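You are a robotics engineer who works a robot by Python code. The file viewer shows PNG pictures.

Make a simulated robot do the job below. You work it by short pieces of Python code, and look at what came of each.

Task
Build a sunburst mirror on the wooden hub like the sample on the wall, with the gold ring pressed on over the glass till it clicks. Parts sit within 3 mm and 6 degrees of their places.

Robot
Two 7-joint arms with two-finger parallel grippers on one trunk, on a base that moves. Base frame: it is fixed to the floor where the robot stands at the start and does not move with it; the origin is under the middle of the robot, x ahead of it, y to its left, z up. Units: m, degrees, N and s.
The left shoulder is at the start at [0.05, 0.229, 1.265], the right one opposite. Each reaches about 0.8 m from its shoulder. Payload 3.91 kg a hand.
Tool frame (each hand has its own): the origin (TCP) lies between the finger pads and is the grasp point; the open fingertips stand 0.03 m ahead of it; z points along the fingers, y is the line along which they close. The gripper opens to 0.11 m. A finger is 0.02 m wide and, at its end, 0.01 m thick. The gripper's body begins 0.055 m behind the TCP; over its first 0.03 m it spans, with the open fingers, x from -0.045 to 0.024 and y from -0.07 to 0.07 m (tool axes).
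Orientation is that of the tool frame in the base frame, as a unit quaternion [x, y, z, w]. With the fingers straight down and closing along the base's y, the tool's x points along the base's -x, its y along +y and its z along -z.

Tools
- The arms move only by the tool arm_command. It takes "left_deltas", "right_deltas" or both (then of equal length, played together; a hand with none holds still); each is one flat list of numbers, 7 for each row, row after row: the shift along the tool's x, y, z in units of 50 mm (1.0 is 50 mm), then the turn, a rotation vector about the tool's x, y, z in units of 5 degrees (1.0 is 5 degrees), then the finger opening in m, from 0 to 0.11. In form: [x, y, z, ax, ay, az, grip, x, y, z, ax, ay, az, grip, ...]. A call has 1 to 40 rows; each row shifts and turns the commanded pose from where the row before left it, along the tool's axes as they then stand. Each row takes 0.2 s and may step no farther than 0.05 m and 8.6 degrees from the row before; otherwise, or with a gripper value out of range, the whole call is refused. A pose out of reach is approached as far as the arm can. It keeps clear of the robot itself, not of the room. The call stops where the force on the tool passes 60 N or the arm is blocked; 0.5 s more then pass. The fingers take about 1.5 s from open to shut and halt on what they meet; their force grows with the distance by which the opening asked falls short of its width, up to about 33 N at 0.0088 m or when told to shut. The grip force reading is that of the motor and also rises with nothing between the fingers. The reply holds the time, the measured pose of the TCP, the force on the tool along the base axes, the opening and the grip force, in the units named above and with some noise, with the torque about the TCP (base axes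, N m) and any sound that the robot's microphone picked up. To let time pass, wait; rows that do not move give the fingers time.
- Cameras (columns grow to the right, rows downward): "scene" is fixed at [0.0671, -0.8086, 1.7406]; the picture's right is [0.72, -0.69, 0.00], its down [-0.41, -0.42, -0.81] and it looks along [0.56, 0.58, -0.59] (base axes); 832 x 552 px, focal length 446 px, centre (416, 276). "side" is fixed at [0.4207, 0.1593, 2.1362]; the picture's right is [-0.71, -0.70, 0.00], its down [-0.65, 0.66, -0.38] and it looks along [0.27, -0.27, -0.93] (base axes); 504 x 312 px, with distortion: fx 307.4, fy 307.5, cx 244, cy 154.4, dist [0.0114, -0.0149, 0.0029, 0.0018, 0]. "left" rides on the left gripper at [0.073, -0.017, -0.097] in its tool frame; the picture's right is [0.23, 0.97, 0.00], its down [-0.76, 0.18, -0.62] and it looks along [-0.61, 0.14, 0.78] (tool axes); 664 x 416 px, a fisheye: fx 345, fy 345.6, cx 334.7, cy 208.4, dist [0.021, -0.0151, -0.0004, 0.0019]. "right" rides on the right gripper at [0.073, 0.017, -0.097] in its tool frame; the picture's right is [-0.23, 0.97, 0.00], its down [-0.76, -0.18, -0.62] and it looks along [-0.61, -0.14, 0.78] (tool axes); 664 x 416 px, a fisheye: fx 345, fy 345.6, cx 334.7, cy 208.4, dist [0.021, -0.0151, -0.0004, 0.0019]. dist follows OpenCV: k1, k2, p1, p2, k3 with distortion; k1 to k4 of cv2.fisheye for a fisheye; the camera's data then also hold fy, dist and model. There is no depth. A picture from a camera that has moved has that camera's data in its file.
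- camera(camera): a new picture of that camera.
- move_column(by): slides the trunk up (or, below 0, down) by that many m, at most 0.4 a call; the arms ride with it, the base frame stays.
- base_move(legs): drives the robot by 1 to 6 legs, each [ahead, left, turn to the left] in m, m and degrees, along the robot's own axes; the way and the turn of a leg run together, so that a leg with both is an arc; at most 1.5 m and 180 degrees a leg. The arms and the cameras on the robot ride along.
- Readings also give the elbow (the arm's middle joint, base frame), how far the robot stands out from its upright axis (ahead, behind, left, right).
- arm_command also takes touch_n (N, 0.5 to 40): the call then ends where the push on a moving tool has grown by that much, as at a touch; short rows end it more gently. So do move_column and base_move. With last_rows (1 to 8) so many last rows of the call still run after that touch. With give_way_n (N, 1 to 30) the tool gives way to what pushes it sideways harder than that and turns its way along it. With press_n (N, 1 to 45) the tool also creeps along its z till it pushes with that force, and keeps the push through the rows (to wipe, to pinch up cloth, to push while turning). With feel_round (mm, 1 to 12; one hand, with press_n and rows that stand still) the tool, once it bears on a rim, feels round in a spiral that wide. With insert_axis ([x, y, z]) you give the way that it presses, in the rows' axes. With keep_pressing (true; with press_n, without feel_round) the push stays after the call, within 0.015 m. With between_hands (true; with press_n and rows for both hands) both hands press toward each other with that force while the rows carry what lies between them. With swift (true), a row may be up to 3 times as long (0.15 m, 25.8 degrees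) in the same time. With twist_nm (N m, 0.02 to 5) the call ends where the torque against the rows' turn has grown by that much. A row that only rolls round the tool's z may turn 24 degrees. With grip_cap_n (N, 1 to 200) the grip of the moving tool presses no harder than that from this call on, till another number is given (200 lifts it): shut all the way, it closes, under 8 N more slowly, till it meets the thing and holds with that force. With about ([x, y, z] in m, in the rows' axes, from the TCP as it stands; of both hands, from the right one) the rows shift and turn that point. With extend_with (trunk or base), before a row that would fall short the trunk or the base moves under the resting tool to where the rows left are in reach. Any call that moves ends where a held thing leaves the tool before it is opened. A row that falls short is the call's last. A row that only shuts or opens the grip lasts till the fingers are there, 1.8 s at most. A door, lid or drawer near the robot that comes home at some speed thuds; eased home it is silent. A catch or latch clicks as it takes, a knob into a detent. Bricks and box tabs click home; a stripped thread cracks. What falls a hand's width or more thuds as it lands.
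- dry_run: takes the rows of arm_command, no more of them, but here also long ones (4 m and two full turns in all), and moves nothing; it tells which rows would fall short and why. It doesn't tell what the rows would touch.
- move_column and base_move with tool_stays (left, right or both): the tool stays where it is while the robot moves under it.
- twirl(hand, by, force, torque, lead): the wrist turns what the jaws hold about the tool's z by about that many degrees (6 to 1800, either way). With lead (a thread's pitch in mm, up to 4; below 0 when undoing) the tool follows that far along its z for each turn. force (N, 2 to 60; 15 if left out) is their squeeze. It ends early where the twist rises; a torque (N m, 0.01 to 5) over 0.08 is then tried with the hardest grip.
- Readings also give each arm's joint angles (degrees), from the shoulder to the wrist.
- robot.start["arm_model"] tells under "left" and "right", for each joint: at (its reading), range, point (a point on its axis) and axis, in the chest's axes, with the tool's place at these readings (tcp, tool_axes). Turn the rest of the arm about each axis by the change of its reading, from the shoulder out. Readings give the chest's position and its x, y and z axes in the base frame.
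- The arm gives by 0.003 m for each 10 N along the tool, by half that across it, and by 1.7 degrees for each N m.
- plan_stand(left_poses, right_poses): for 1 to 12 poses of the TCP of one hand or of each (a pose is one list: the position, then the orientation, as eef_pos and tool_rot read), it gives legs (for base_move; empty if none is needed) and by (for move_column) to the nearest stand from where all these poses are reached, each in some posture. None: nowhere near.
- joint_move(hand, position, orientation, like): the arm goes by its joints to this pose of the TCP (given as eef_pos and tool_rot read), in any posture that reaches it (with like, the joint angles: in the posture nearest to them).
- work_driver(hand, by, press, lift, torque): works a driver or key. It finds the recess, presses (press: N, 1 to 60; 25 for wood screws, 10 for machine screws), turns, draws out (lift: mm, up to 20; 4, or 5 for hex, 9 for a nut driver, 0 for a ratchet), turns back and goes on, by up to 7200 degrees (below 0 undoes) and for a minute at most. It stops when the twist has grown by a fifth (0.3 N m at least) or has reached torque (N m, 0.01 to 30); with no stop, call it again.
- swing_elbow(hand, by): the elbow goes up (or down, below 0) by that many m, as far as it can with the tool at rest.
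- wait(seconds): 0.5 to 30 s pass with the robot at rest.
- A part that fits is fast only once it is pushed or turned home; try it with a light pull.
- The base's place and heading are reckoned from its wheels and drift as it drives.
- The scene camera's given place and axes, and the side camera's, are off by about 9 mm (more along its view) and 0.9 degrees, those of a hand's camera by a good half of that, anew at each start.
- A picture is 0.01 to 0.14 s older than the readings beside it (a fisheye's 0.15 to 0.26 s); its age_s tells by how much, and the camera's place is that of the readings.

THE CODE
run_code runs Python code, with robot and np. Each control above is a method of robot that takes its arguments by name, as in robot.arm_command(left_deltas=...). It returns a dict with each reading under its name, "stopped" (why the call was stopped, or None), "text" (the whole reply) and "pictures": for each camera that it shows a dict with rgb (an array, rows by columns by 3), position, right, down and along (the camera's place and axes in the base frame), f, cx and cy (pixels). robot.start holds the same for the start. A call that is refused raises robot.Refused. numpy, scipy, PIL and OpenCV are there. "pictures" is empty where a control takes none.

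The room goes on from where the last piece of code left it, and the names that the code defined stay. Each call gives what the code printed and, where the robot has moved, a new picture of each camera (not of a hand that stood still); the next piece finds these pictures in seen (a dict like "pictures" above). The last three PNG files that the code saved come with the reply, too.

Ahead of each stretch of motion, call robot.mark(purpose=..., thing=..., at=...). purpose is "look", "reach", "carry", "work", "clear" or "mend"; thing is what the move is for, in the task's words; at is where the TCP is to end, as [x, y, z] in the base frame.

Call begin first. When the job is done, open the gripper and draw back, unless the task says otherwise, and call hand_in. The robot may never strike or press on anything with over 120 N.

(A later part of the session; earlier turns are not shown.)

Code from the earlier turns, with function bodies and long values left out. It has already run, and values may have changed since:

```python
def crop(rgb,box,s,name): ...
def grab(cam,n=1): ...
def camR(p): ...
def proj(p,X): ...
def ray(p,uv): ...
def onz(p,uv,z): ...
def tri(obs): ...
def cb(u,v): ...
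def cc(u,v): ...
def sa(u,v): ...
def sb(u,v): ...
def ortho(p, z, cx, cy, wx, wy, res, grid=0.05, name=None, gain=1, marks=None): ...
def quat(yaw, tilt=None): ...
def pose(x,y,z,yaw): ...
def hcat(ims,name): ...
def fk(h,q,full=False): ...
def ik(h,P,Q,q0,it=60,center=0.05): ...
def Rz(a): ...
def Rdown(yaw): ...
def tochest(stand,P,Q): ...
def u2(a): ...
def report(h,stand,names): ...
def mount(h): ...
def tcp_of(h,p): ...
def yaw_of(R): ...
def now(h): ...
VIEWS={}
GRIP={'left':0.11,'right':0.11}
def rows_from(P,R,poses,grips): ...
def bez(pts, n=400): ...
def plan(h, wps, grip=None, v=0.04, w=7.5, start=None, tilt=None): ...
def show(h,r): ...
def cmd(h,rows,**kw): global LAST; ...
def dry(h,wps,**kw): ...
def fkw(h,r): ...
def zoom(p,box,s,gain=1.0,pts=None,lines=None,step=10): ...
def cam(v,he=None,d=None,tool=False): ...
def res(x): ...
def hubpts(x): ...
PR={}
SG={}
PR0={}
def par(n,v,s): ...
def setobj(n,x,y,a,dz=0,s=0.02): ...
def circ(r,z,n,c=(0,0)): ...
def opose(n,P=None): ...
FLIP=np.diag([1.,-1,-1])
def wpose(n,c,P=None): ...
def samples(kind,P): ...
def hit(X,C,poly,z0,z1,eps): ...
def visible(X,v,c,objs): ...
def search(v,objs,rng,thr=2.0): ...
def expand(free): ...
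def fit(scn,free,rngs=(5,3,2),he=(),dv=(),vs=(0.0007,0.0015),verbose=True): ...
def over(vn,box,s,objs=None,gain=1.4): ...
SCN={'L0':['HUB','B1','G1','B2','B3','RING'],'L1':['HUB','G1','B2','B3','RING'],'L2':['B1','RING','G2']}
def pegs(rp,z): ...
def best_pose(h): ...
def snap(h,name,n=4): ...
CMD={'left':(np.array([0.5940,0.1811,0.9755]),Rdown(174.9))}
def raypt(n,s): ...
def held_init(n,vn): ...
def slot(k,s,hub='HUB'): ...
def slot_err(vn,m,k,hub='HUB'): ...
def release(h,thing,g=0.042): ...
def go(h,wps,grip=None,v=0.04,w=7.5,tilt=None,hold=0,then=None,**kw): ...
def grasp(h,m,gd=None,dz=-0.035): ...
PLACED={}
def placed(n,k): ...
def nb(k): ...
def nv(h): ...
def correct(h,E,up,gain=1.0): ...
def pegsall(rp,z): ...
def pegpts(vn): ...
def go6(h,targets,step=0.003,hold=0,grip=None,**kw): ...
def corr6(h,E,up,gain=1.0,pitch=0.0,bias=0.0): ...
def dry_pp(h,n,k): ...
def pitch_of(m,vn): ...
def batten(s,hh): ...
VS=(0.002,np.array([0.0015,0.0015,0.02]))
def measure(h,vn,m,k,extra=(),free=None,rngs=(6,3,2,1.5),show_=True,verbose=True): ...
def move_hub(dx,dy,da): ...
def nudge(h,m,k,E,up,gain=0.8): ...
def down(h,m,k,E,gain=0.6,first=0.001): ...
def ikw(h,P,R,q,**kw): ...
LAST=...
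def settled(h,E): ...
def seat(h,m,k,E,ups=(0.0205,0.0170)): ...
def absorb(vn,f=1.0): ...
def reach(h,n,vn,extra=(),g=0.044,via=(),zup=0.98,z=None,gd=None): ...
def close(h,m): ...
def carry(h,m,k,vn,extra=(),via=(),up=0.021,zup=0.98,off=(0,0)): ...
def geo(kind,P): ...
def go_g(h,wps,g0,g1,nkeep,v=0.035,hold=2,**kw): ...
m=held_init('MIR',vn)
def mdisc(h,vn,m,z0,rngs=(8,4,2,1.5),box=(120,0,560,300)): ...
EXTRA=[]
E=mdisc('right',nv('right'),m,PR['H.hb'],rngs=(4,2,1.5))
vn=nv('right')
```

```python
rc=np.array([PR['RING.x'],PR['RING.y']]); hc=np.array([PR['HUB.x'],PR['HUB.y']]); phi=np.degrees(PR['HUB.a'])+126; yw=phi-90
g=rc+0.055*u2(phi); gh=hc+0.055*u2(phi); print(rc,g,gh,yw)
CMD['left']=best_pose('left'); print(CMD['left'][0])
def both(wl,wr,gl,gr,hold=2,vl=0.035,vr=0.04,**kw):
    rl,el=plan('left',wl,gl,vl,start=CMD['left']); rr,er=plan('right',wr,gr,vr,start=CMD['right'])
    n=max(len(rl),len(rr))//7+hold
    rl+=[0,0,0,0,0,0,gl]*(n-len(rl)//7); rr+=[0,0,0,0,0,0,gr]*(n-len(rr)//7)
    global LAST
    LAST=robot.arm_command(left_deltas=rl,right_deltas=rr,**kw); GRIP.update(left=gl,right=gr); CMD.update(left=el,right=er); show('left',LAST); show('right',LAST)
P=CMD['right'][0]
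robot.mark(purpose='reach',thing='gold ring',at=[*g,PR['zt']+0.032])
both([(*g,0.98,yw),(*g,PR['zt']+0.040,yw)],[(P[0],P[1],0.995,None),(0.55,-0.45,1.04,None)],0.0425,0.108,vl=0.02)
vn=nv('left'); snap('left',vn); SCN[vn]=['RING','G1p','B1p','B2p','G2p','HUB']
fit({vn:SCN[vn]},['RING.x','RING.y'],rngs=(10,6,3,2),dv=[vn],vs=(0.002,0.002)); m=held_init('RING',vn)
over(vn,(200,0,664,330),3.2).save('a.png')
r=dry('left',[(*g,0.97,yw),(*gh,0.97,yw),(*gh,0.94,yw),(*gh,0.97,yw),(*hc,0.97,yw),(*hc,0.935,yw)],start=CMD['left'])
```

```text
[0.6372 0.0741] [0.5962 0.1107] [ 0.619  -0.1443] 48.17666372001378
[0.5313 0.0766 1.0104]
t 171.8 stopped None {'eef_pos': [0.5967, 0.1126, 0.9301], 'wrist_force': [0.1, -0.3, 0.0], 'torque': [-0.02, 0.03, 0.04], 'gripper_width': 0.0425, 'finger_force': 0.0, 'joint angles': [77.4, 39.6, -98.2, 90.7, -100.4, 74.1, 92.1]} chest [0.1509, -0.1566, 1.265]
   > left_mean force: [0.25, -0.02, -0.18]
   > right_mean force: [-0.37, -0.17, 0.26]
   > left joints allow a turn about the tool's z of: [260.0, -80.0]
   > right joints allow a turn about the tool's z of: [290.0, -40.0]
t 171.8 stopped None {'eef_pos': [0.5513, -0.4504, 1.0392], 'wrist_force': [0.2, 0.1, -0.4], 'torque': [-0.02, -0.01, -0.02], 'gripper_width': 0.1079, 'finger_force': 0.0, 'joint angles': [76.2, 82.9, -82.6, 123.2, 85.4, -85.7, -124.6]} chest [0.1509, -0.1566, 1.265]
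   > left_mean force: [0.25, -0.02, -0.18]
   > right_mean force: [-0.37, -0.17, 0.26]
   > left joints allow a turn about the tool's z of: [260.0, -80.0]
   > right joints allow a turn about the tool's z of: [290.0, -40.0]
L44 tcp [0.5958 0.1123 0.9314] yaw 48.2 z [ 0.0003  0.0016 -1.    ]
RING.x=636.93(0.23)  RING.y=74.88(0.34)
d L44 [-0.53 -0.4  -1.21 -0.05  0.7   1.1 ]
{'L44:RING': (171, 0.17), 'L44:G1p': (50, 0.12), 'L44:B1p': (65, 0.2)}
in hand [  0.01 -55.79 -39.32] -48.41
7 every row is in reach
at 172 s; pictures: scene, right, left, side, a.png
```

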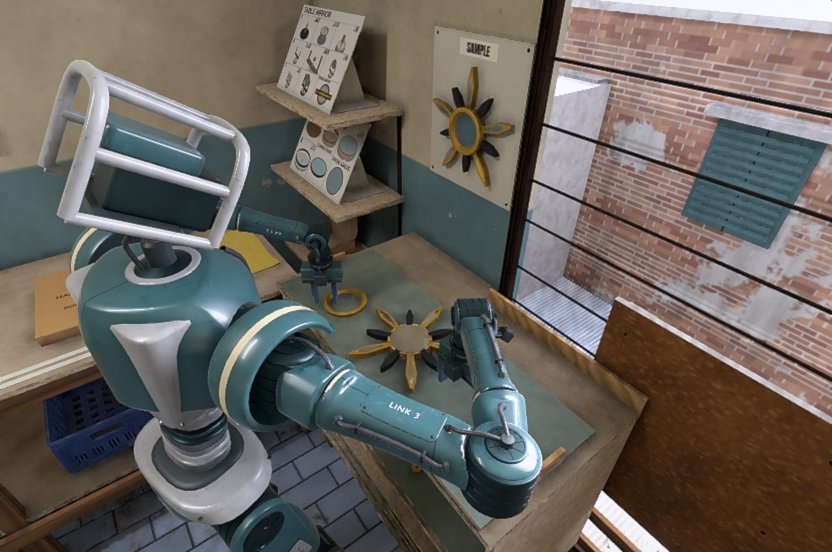

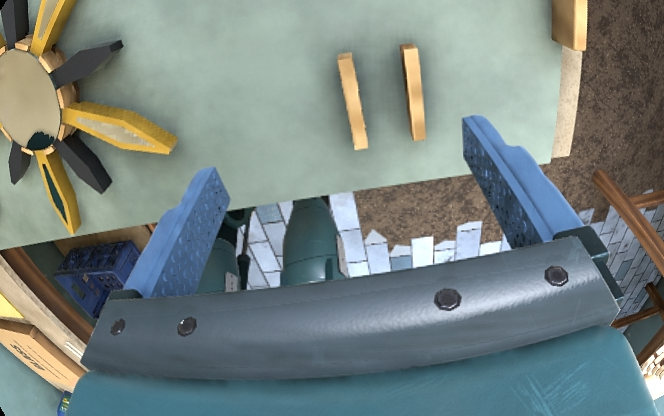

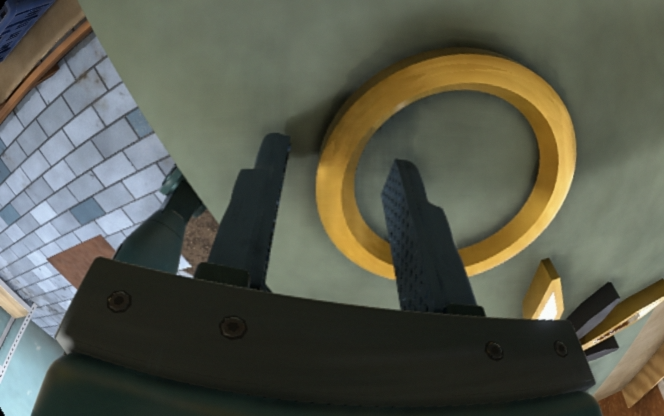

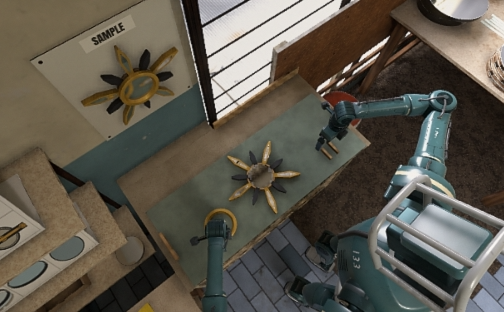

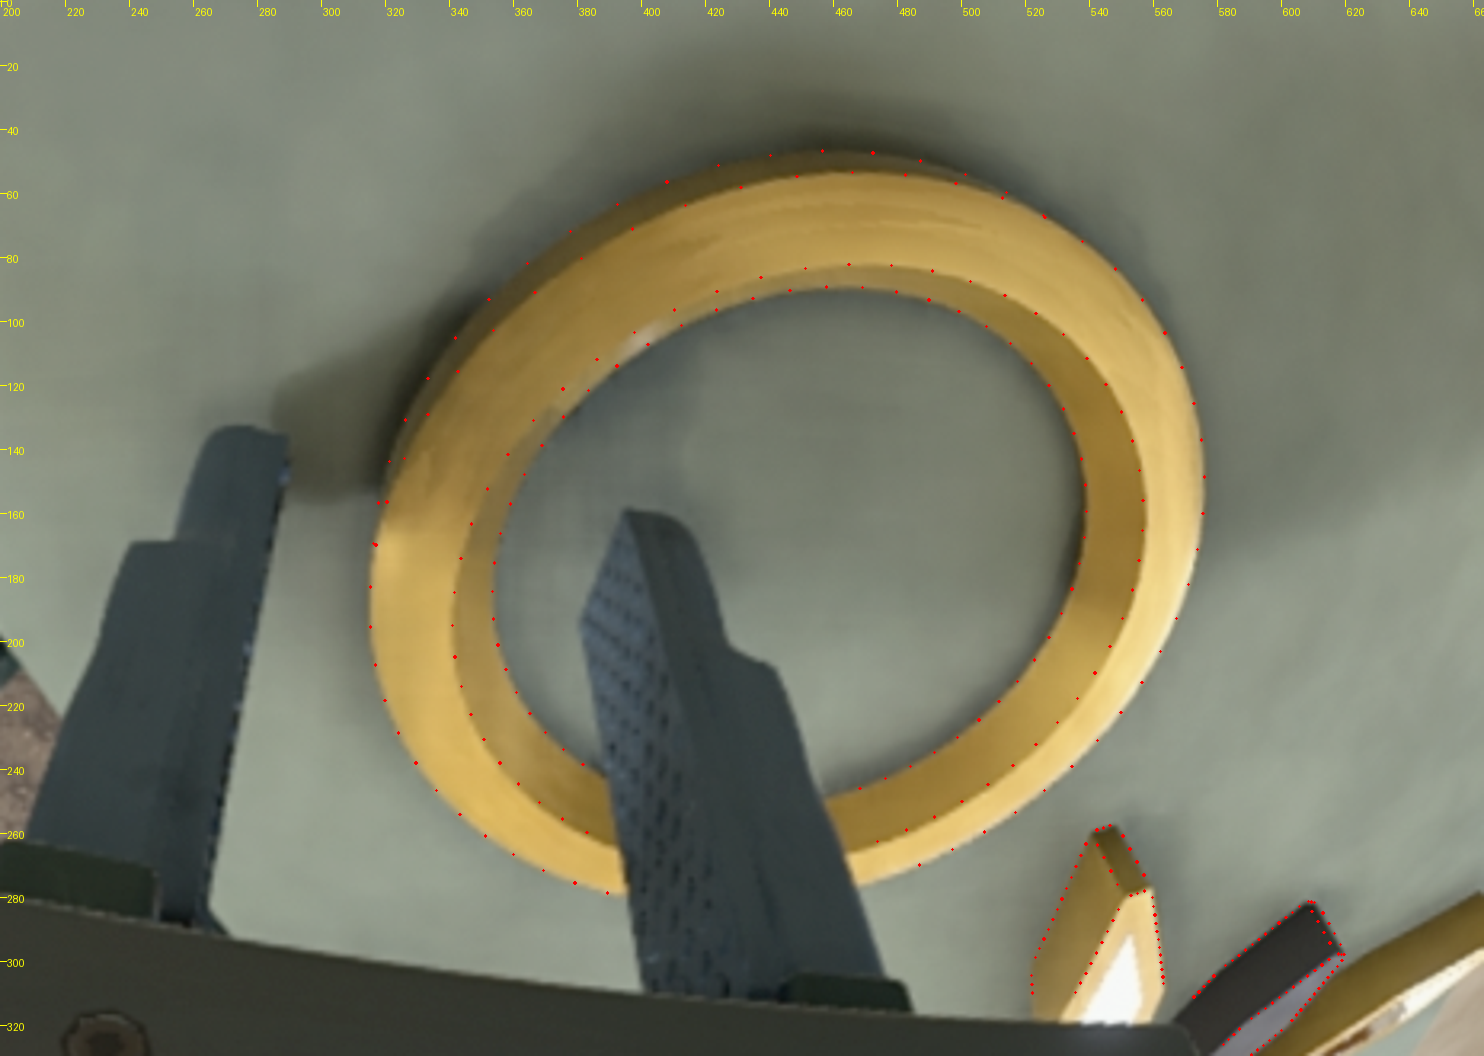

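```python
P,R=CMD['left']; d=R@FLIP@np.array([PR[m+'.x']*0.7,(PR[m+'.y']+0.055)*0.7,0]); dz=PR[m+'.dz']+0.0317
go6('left',[(P+d+[0,0,dz],R)],step=0.003,hold=2,touch_n=3)
def mring():
    vn=nv('left'); snap('left',vn); SCN[vn]=['RING','G1p','B1p']
    fit({vn:SCN[vn]},['RING.x','RING.y','RING.rx','RING.ry'],rngs=(6,3,2),dv=[vn],vs=(0.002,0.002)); m=held_init('RING',vn)
    over(vn,(200,0,664,330),3.2).save('a.png'); return m
m=mring()
if -0.0327<PR[m+'.dz']<-0.0305:
    cmd('left',[0,0,0,0,0,0,0.0],grip_cap_n=28); m=mring()
```

```text
t 173.0 stopped None {'eef_pos': [0.5971, 0.1115, 0.9249], 'wrist_force': [0.9, 0.9, -0.1], 'torque': [0.03, 0.01, 0.03], 'gripper_width': 0.0425, 'finger_force': 0.0, 'joint angles': [76.6, 39.0, -98.4, 89.8, -100.9, 73.4, 92.0]} chest [0.1509, -0.1567, 1.265]
   > left_mean force: [0.15, -0.3, 0.18]
   > right_mean force: [-0.22, -0.01, 0.38]
   > left joints allow a turn about the tool's z of: [260.0, -80.0]
   rows 5 at [0.597  0.111  0.9241] err mm [0.4 0.6 1. ] rot [ 0.11 -0.02  0.01]
L45 tcp [0.597  0.111  0.9241] yaw 48.19 z [ 0.0003  0.0019 -1.    ]
RING.x=636.99(0.24)  RING.y=74.68(0.38)  RING.rx=0.12(0.14)  RING.ry=-0.06(0.17)
d L45 [-0.78 -0.26 -1.2   0.54  0.46  1.1 ]
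{'L45:RING': (172, 0.19), 'L45:G1p': (42, 0.11), 'L45:B1p': (63, 0.2)}
in hand [  0.2  -54.46 -32.07] -48.4
t 174.2 stopped None {'eef_pos': [0.597, 0.1114, 0.9249], 'wrist_force': [-0.7, -0.7, 0.5], 'torque': [-0.02, 0.01, -0.03], 'gripper_width': 0.0171, 'finger_force': 26.6, 'joint angles': [76.6, 39.0, -98.4, 89.8, -100.9, 73.4, 92.0]} chest [0.1509, -0.1567, 1.265]
   > left_mean force: [-0.09, -0.16, -0.03]
   > right_mean force: [0.14, 0.05, -0.07]
   > left joints allow a turn about the tool's z of: [260.0, -80.0]
L46 tcp [0.597  0.1109 0.9241] yaw 48.15 z [ 0.0006  0.0014 -1.    ]
RING.x=637.80(0.24)  RING.y=74.00(0.39)  RING.rx=0.16(0.14)  RING.ry=0.03(0.18)
d L46 [-0.71 -0.34 -1.31  0.4   0.46  1.02]
{'L46:RING': (151, 0.18), 'L46:G1p': (42, 0.12), 'L46:B1p': (65, 0.2)}
in hand [  0.36 -55.38 -32.  ] -48.36
at 174 s; pictures: scene, left, side, a.png
```

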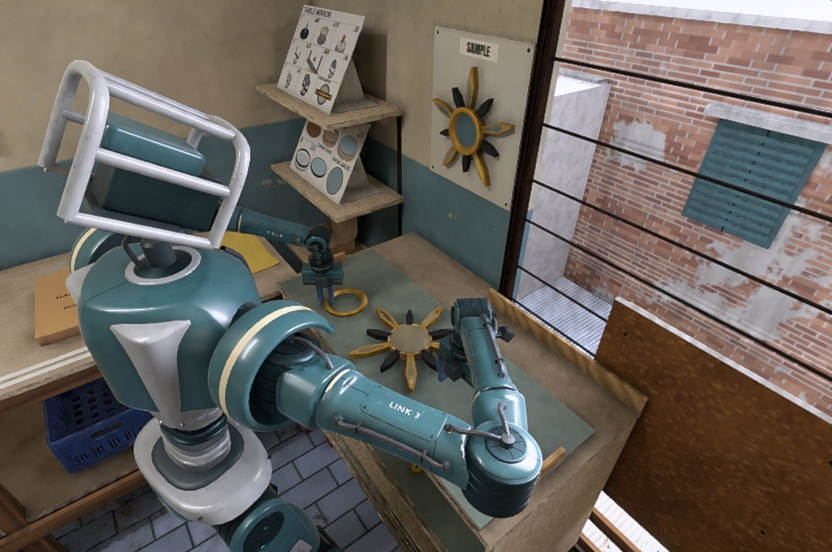

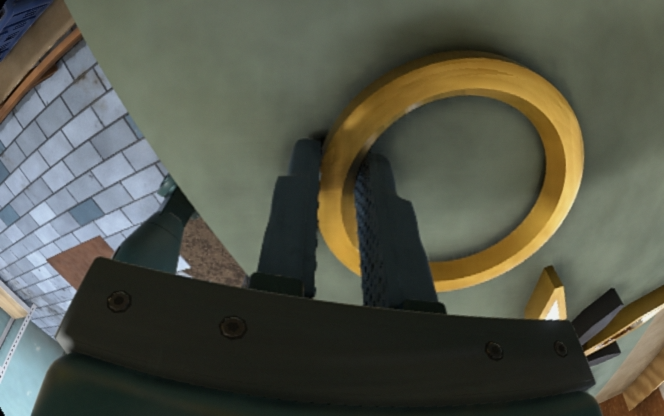

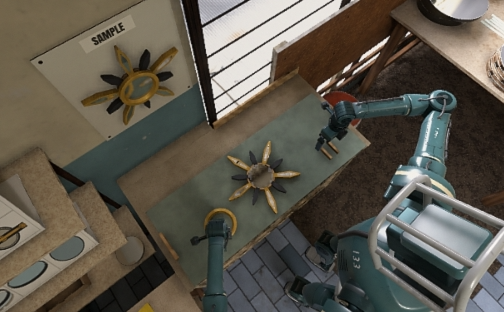

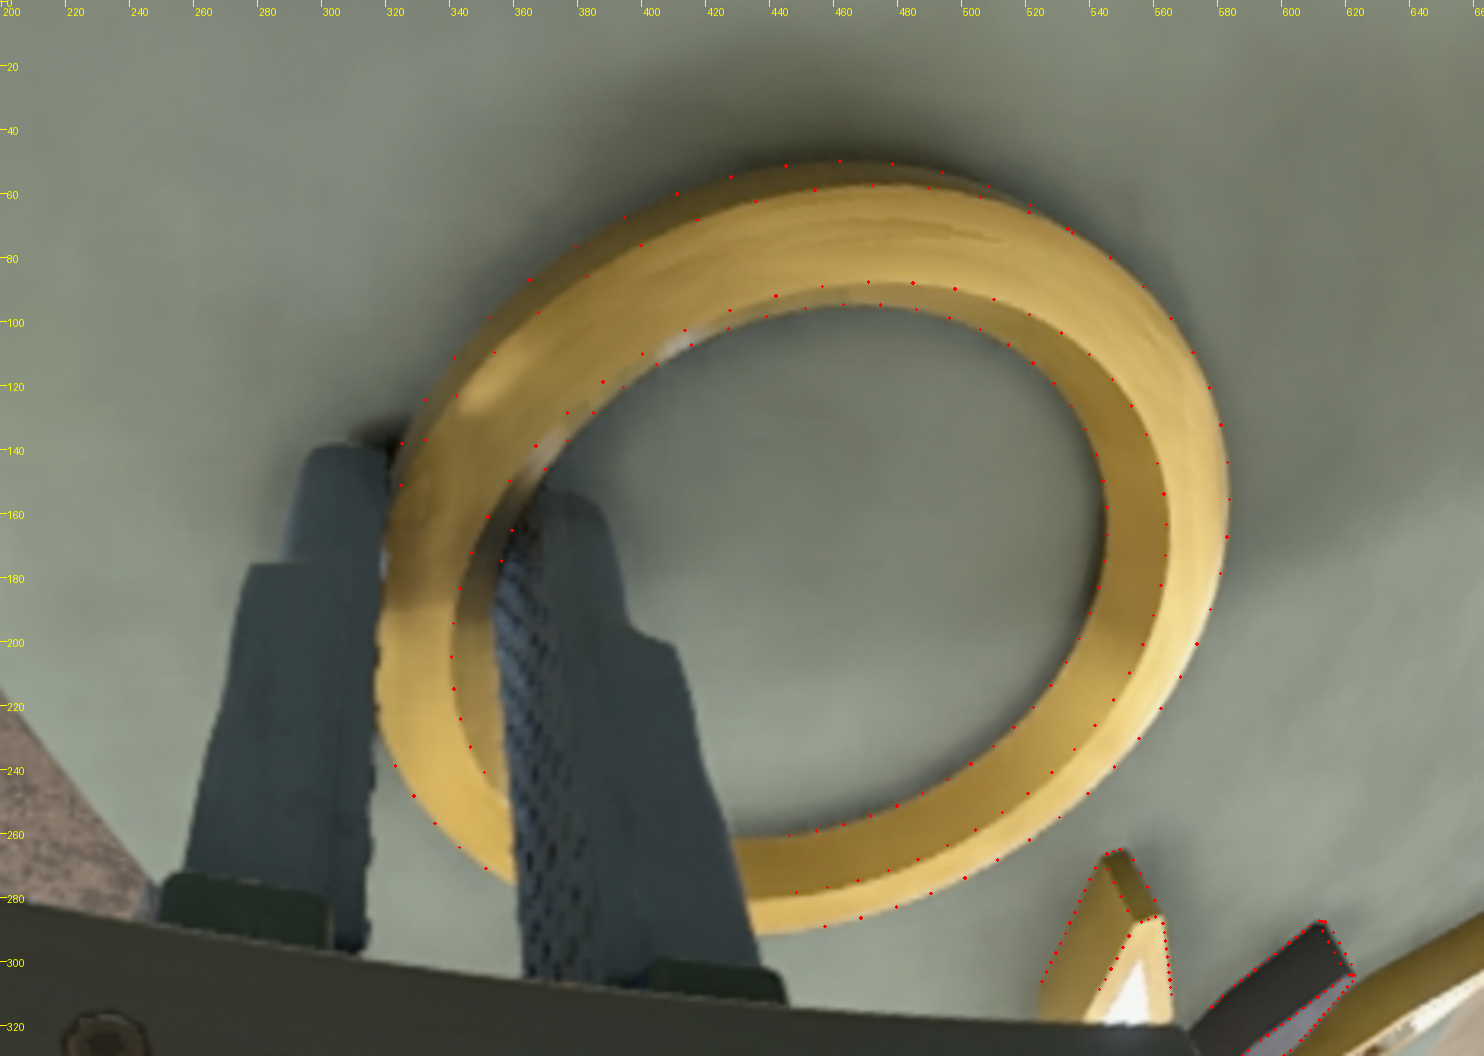

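```python
from PIL import Image
for i,c in enumerate(['scene','left','side']):
    p=robot.camera(camera=c)['pictures'][c]
    im=Image.fromarray(p['rgb']); im=im.resize((im.width*2,im.height*2),Image.LANCZOS); im.save(f'p{i}.png')
print(EXTRA, PLACED)
```

```text
[] {1: 'B1p', 2: 'G1p', 3: 'B2p', 4: 'G2p', 5: 'B3p', 9: 'B4p', 7: 'B5p', 8: 'G3p', 0: 'G4p', 6: 'G5p'}
at 174 s; pictures: p0.png, p1.png, p2.png
```

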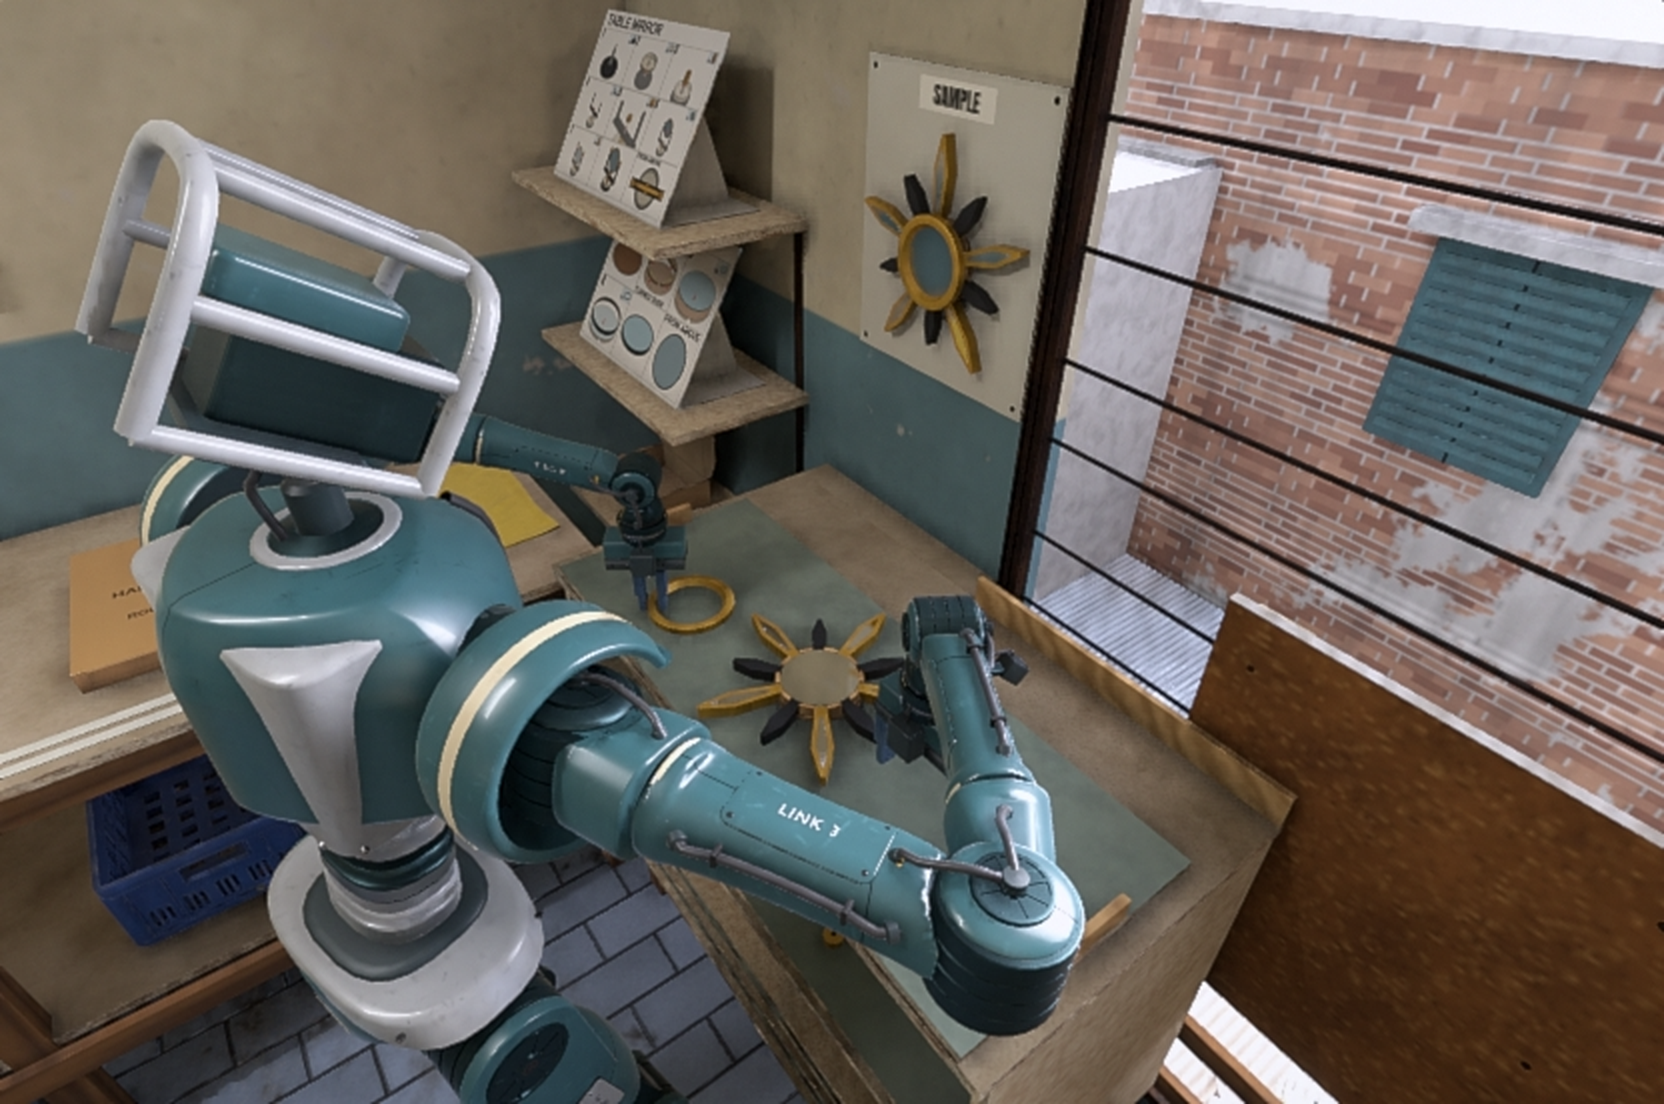

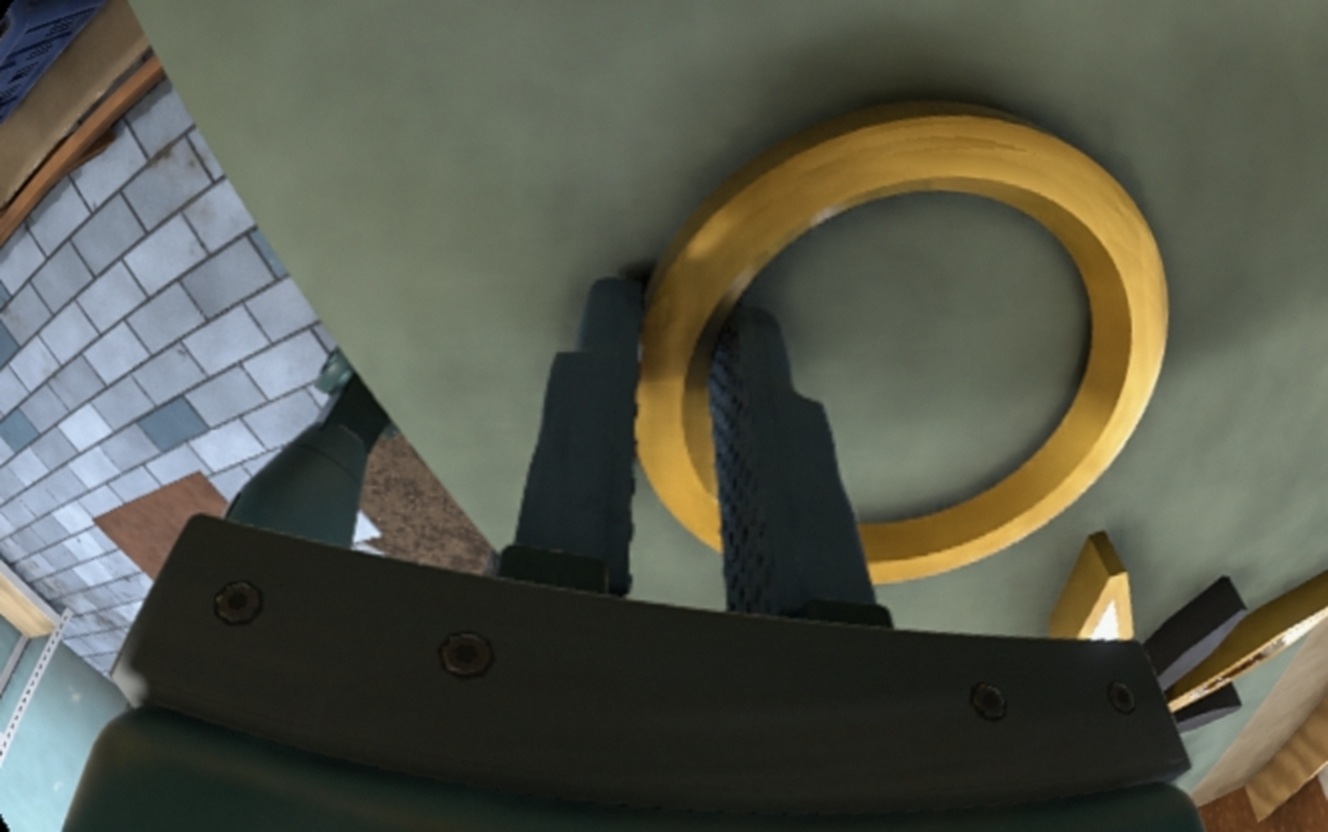

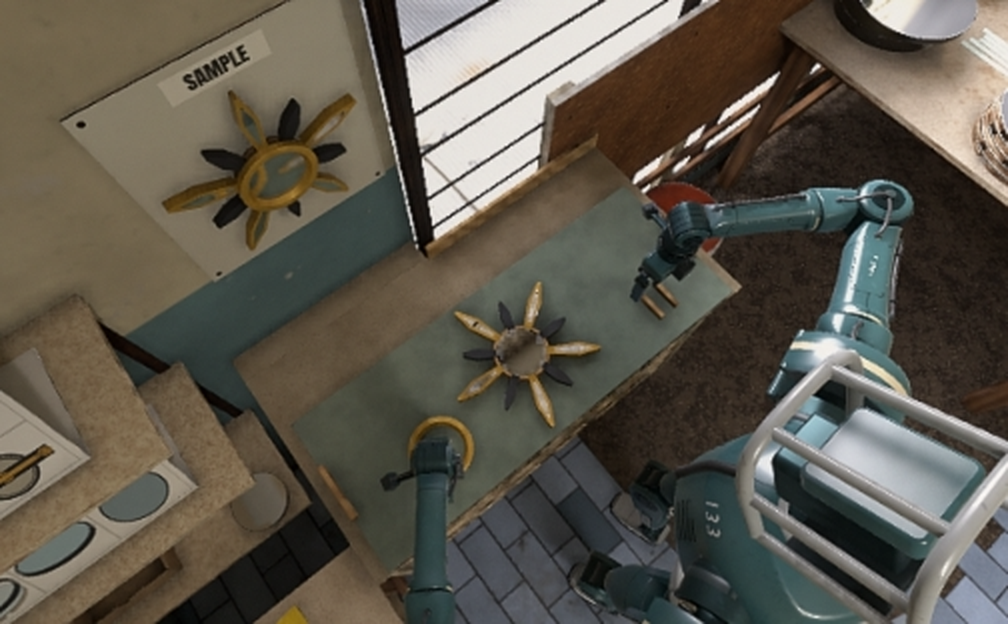

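```python
P0=CMD['left'][0]
robot.mark(purpose='carry',thing='gold ring',at=[float(gh[0]),float(gh[1]),0.943])
r=go('left',[(P0[0],P0[1],0.99,None),(gh[0],gh[1],0.99,None),(gh[0],gh[1],0.966,None)],v=0.03,hold=2)
for k in ('.rx','.ry'): SG['RING@'+k]=0.1
SG['RING@.dz']=0.006
vn=nv('left'); snap('left',vn)
SCN[vn]=['HUB','RING@',*PLACED.values()]
VIEWS[vn]['objs']=SCN[vn]
```

```text
t 177.3 stopped None {'eef_pos': [0.6219, -0.1455, 0.9667], 'wrist_force': [0.8, -0.1, 0.1], 'torque': [-0.01, 0.02, -0.03], 'gripper_width': 0.0171, 'finger_force': 27.0, 'joint angles': [79.6, 0.1, -96.2, 70.8, -97.9, 80.9, 110.8]} chest [0.1511, -0.1565, 1.2647]
   > left_mean force: [0.16, -0.62, -0.62]
   > right_mean force: [0.23, 0.02, -0.23]
   > left joints allow a turn about the tool's z of: [280.0, -60.0]
   rows 15 at [ 0.6209 -0.1451  0.9661] err mm [ 1.8 -0.9  0.1] rot [0.1  0.02 0.08]
L47 tcp [ 0.6209 -0.1451  0.9661] yaw 48.25 z [-0.0003  0.0018 -1.    ]
at 177 s; pictures: scene, left, side
```

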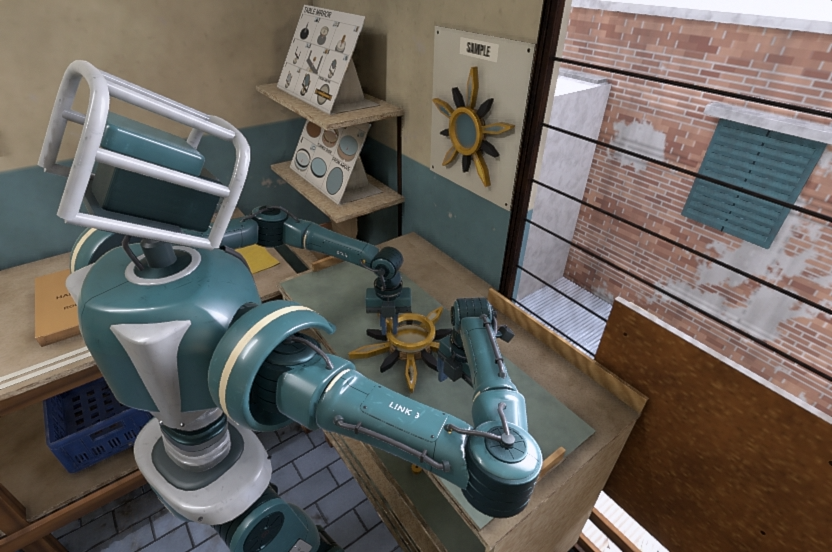

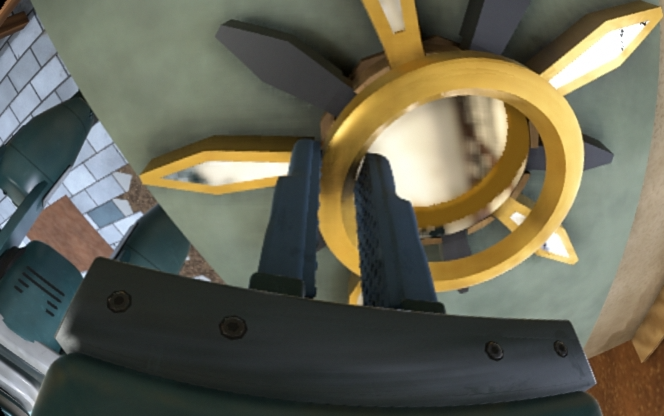

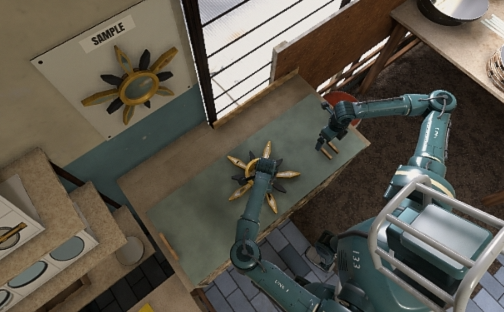

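```python
E=mdisc('left',vn,'RING@',PR['H.hb'],box=(130,0,664,330))
for k,n in PLACED.items():
    print(k,n,[round((PR[n+s]-PR0[n+s])*f,2) for s,f in (('.x',1000),('.y',1000),('.a',57.3),('.dz',1000))], SG[n+'.x'])
```

```text
L47 d [-0.4 -1.  -0.8 -0.3  0.4  9.7] in hand [np.float64(0.43), np.float64(-55.25), np.float64(-31.95)] vs seat mm [ 2.24 -1.22 24.17] normal deg [ 0.02 -0.14]
1 B1p [np.float64(-0.1), np.float64(-0.5), np.float64(-1.23), 0.0] 0.0005
2 G1p [np.float64(0.06), np.float64(-0.1), np.float64(-1.15), 0.0] 0.0005
3 B2p [np.float64(-0.09), np.float64(-0.18), np.float64(-1.18), 0.0] 0.0005
4 G2p [np.float64(0.2), np.float64(-0.43), np.float64(-0.37), 0.0] 0.0005
5 B3p [np.float64(0.0), np.float64(-0.0), np.float64(0.04), 0.0] 0.0005
9 B4p [np.float64(-0.12), np.float64(0.24), np.float64(-0.34), 0.0] 0.0005
7 B5p [np.float64(-0.04), np.float64(0.03), np.float64(-0.26), 0.0] 0.0005
8 G3p [np.float64(-0.11), np.float64(0.23), np.float64(-0.02), 0.0] 0.0005
0 G4p [np.float64(0.06), np.float64(0.53), np.float64(-0.04), 0.0] 0.0005
6 G5p [np.float64(0.07), np.float64(-0.16), np.float64(0.67), 0.0] 0.0005
at 177 s; pictures: a.png
```

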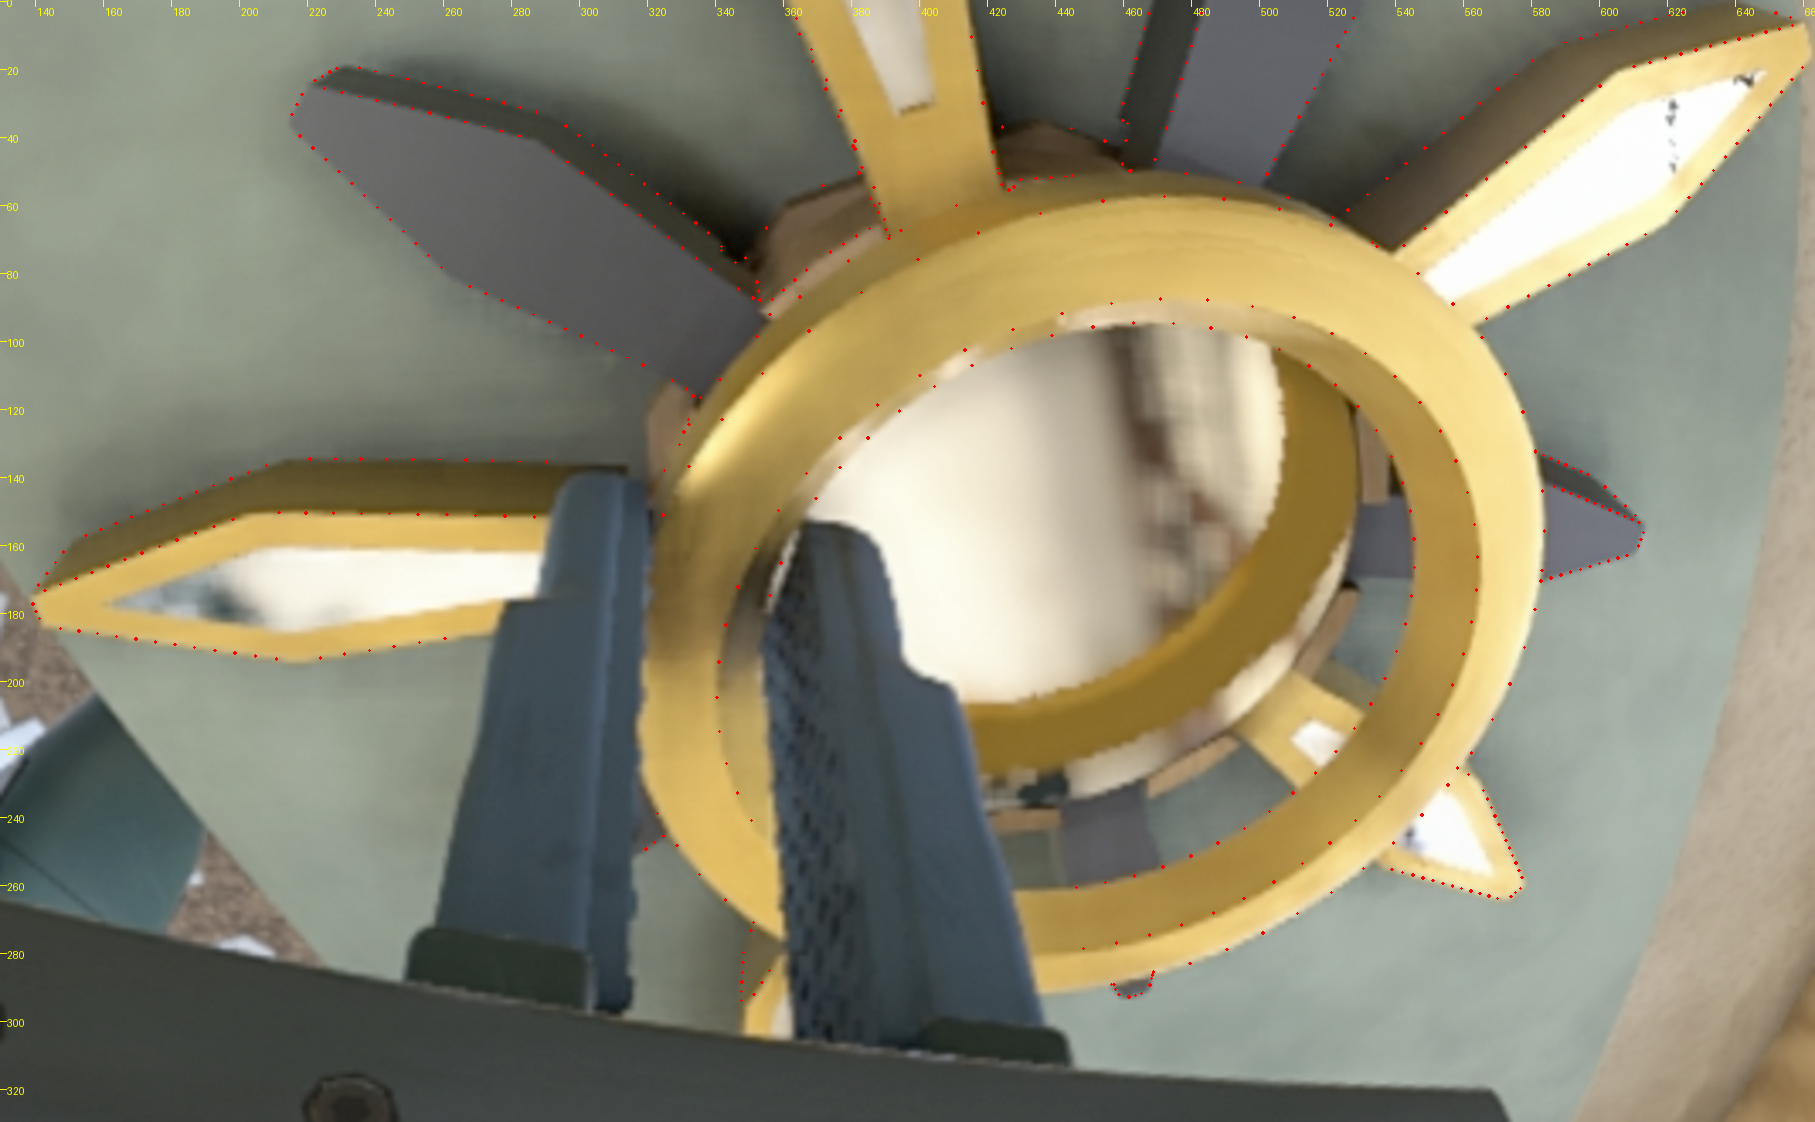

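```python
print(VS)
VS0=VS
VS=(np.array([.003,.003,.001]),np.array([.003,.003,.03]))
E=mdisc('left',vn,'RING@',PR['H.hb'],rngs=(4,2,1.5),box=(130,0,664,330))
for k,n in PLACED.items():
    print(k,n,[round(float(PR[n+s]-PR0[n+s])*f,2) for s,f in (('.x',1000),('.y',1000),('.a',57.3),('.dz',1000))], SG[n+'.x'])
v=VIEWS[vn]; c=cam(v); t,R=wpose('RING@',c); zg=PR['zt']+PR['H.hb']+PR['M.t']
th=np.radians(np.arange(0,360,6)); U=[]
for rr,zz in ((0.0641,0),(0.0469,0.0028),(0.0469,0.0)):
    X=np.c_[rr*np.cos(th),rr*np.sin(th),np.full(len(th),zz)]@R.T+t; X[:,2]=2*zg-X[:,2]; U.append(proj(c,X))
zoom(v,(390,80,570,270),7,1.4,pts=np.vstack(U),step=20).save('b.png')
```

```text
(0.002, array([0.0015, 0.0015, 0.02  ]))
L47 d [-0.4 -1.  -0.8 -0.4  0.8  9.9] in hand [np.float64(0.43), np.float64(-55.25), np.float64(-31.95)] vs seat mm [ 2.26 -1.21 24.2 ] normal deg [ 0.04 -0.14]
1 B1p [-0.1, -0.49, -1.21, 0.0] 0.0005
2 G1p [0.06, -0.1, -1.15, 0.0] 0.0005
3 B2p [-0.1, -0.18, -1.16, 0.0] 0.0005
4 G2p [0.15, -0.42, -0.34, 0.0] 0.0005
5 B3p [0.01, -0.02, 0.09, 0.0] 0.0005
9 B4p [-0.12, 0.25, -0.33, 0.0] 0.0005
7 B5p [-0.04, -0.01, -0.24, 0.0] 0.0005
8 G3p [-0.1, 0.21, -0.01, 0.0] 0.0005
0 G4p [0.04, 0.53, -0.01, 0.0] 0.0005
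6 G5p [0.07, -0.17, 0.7, 0.0] 0.0005
at 177 s; pictures: a.png, b.png
```

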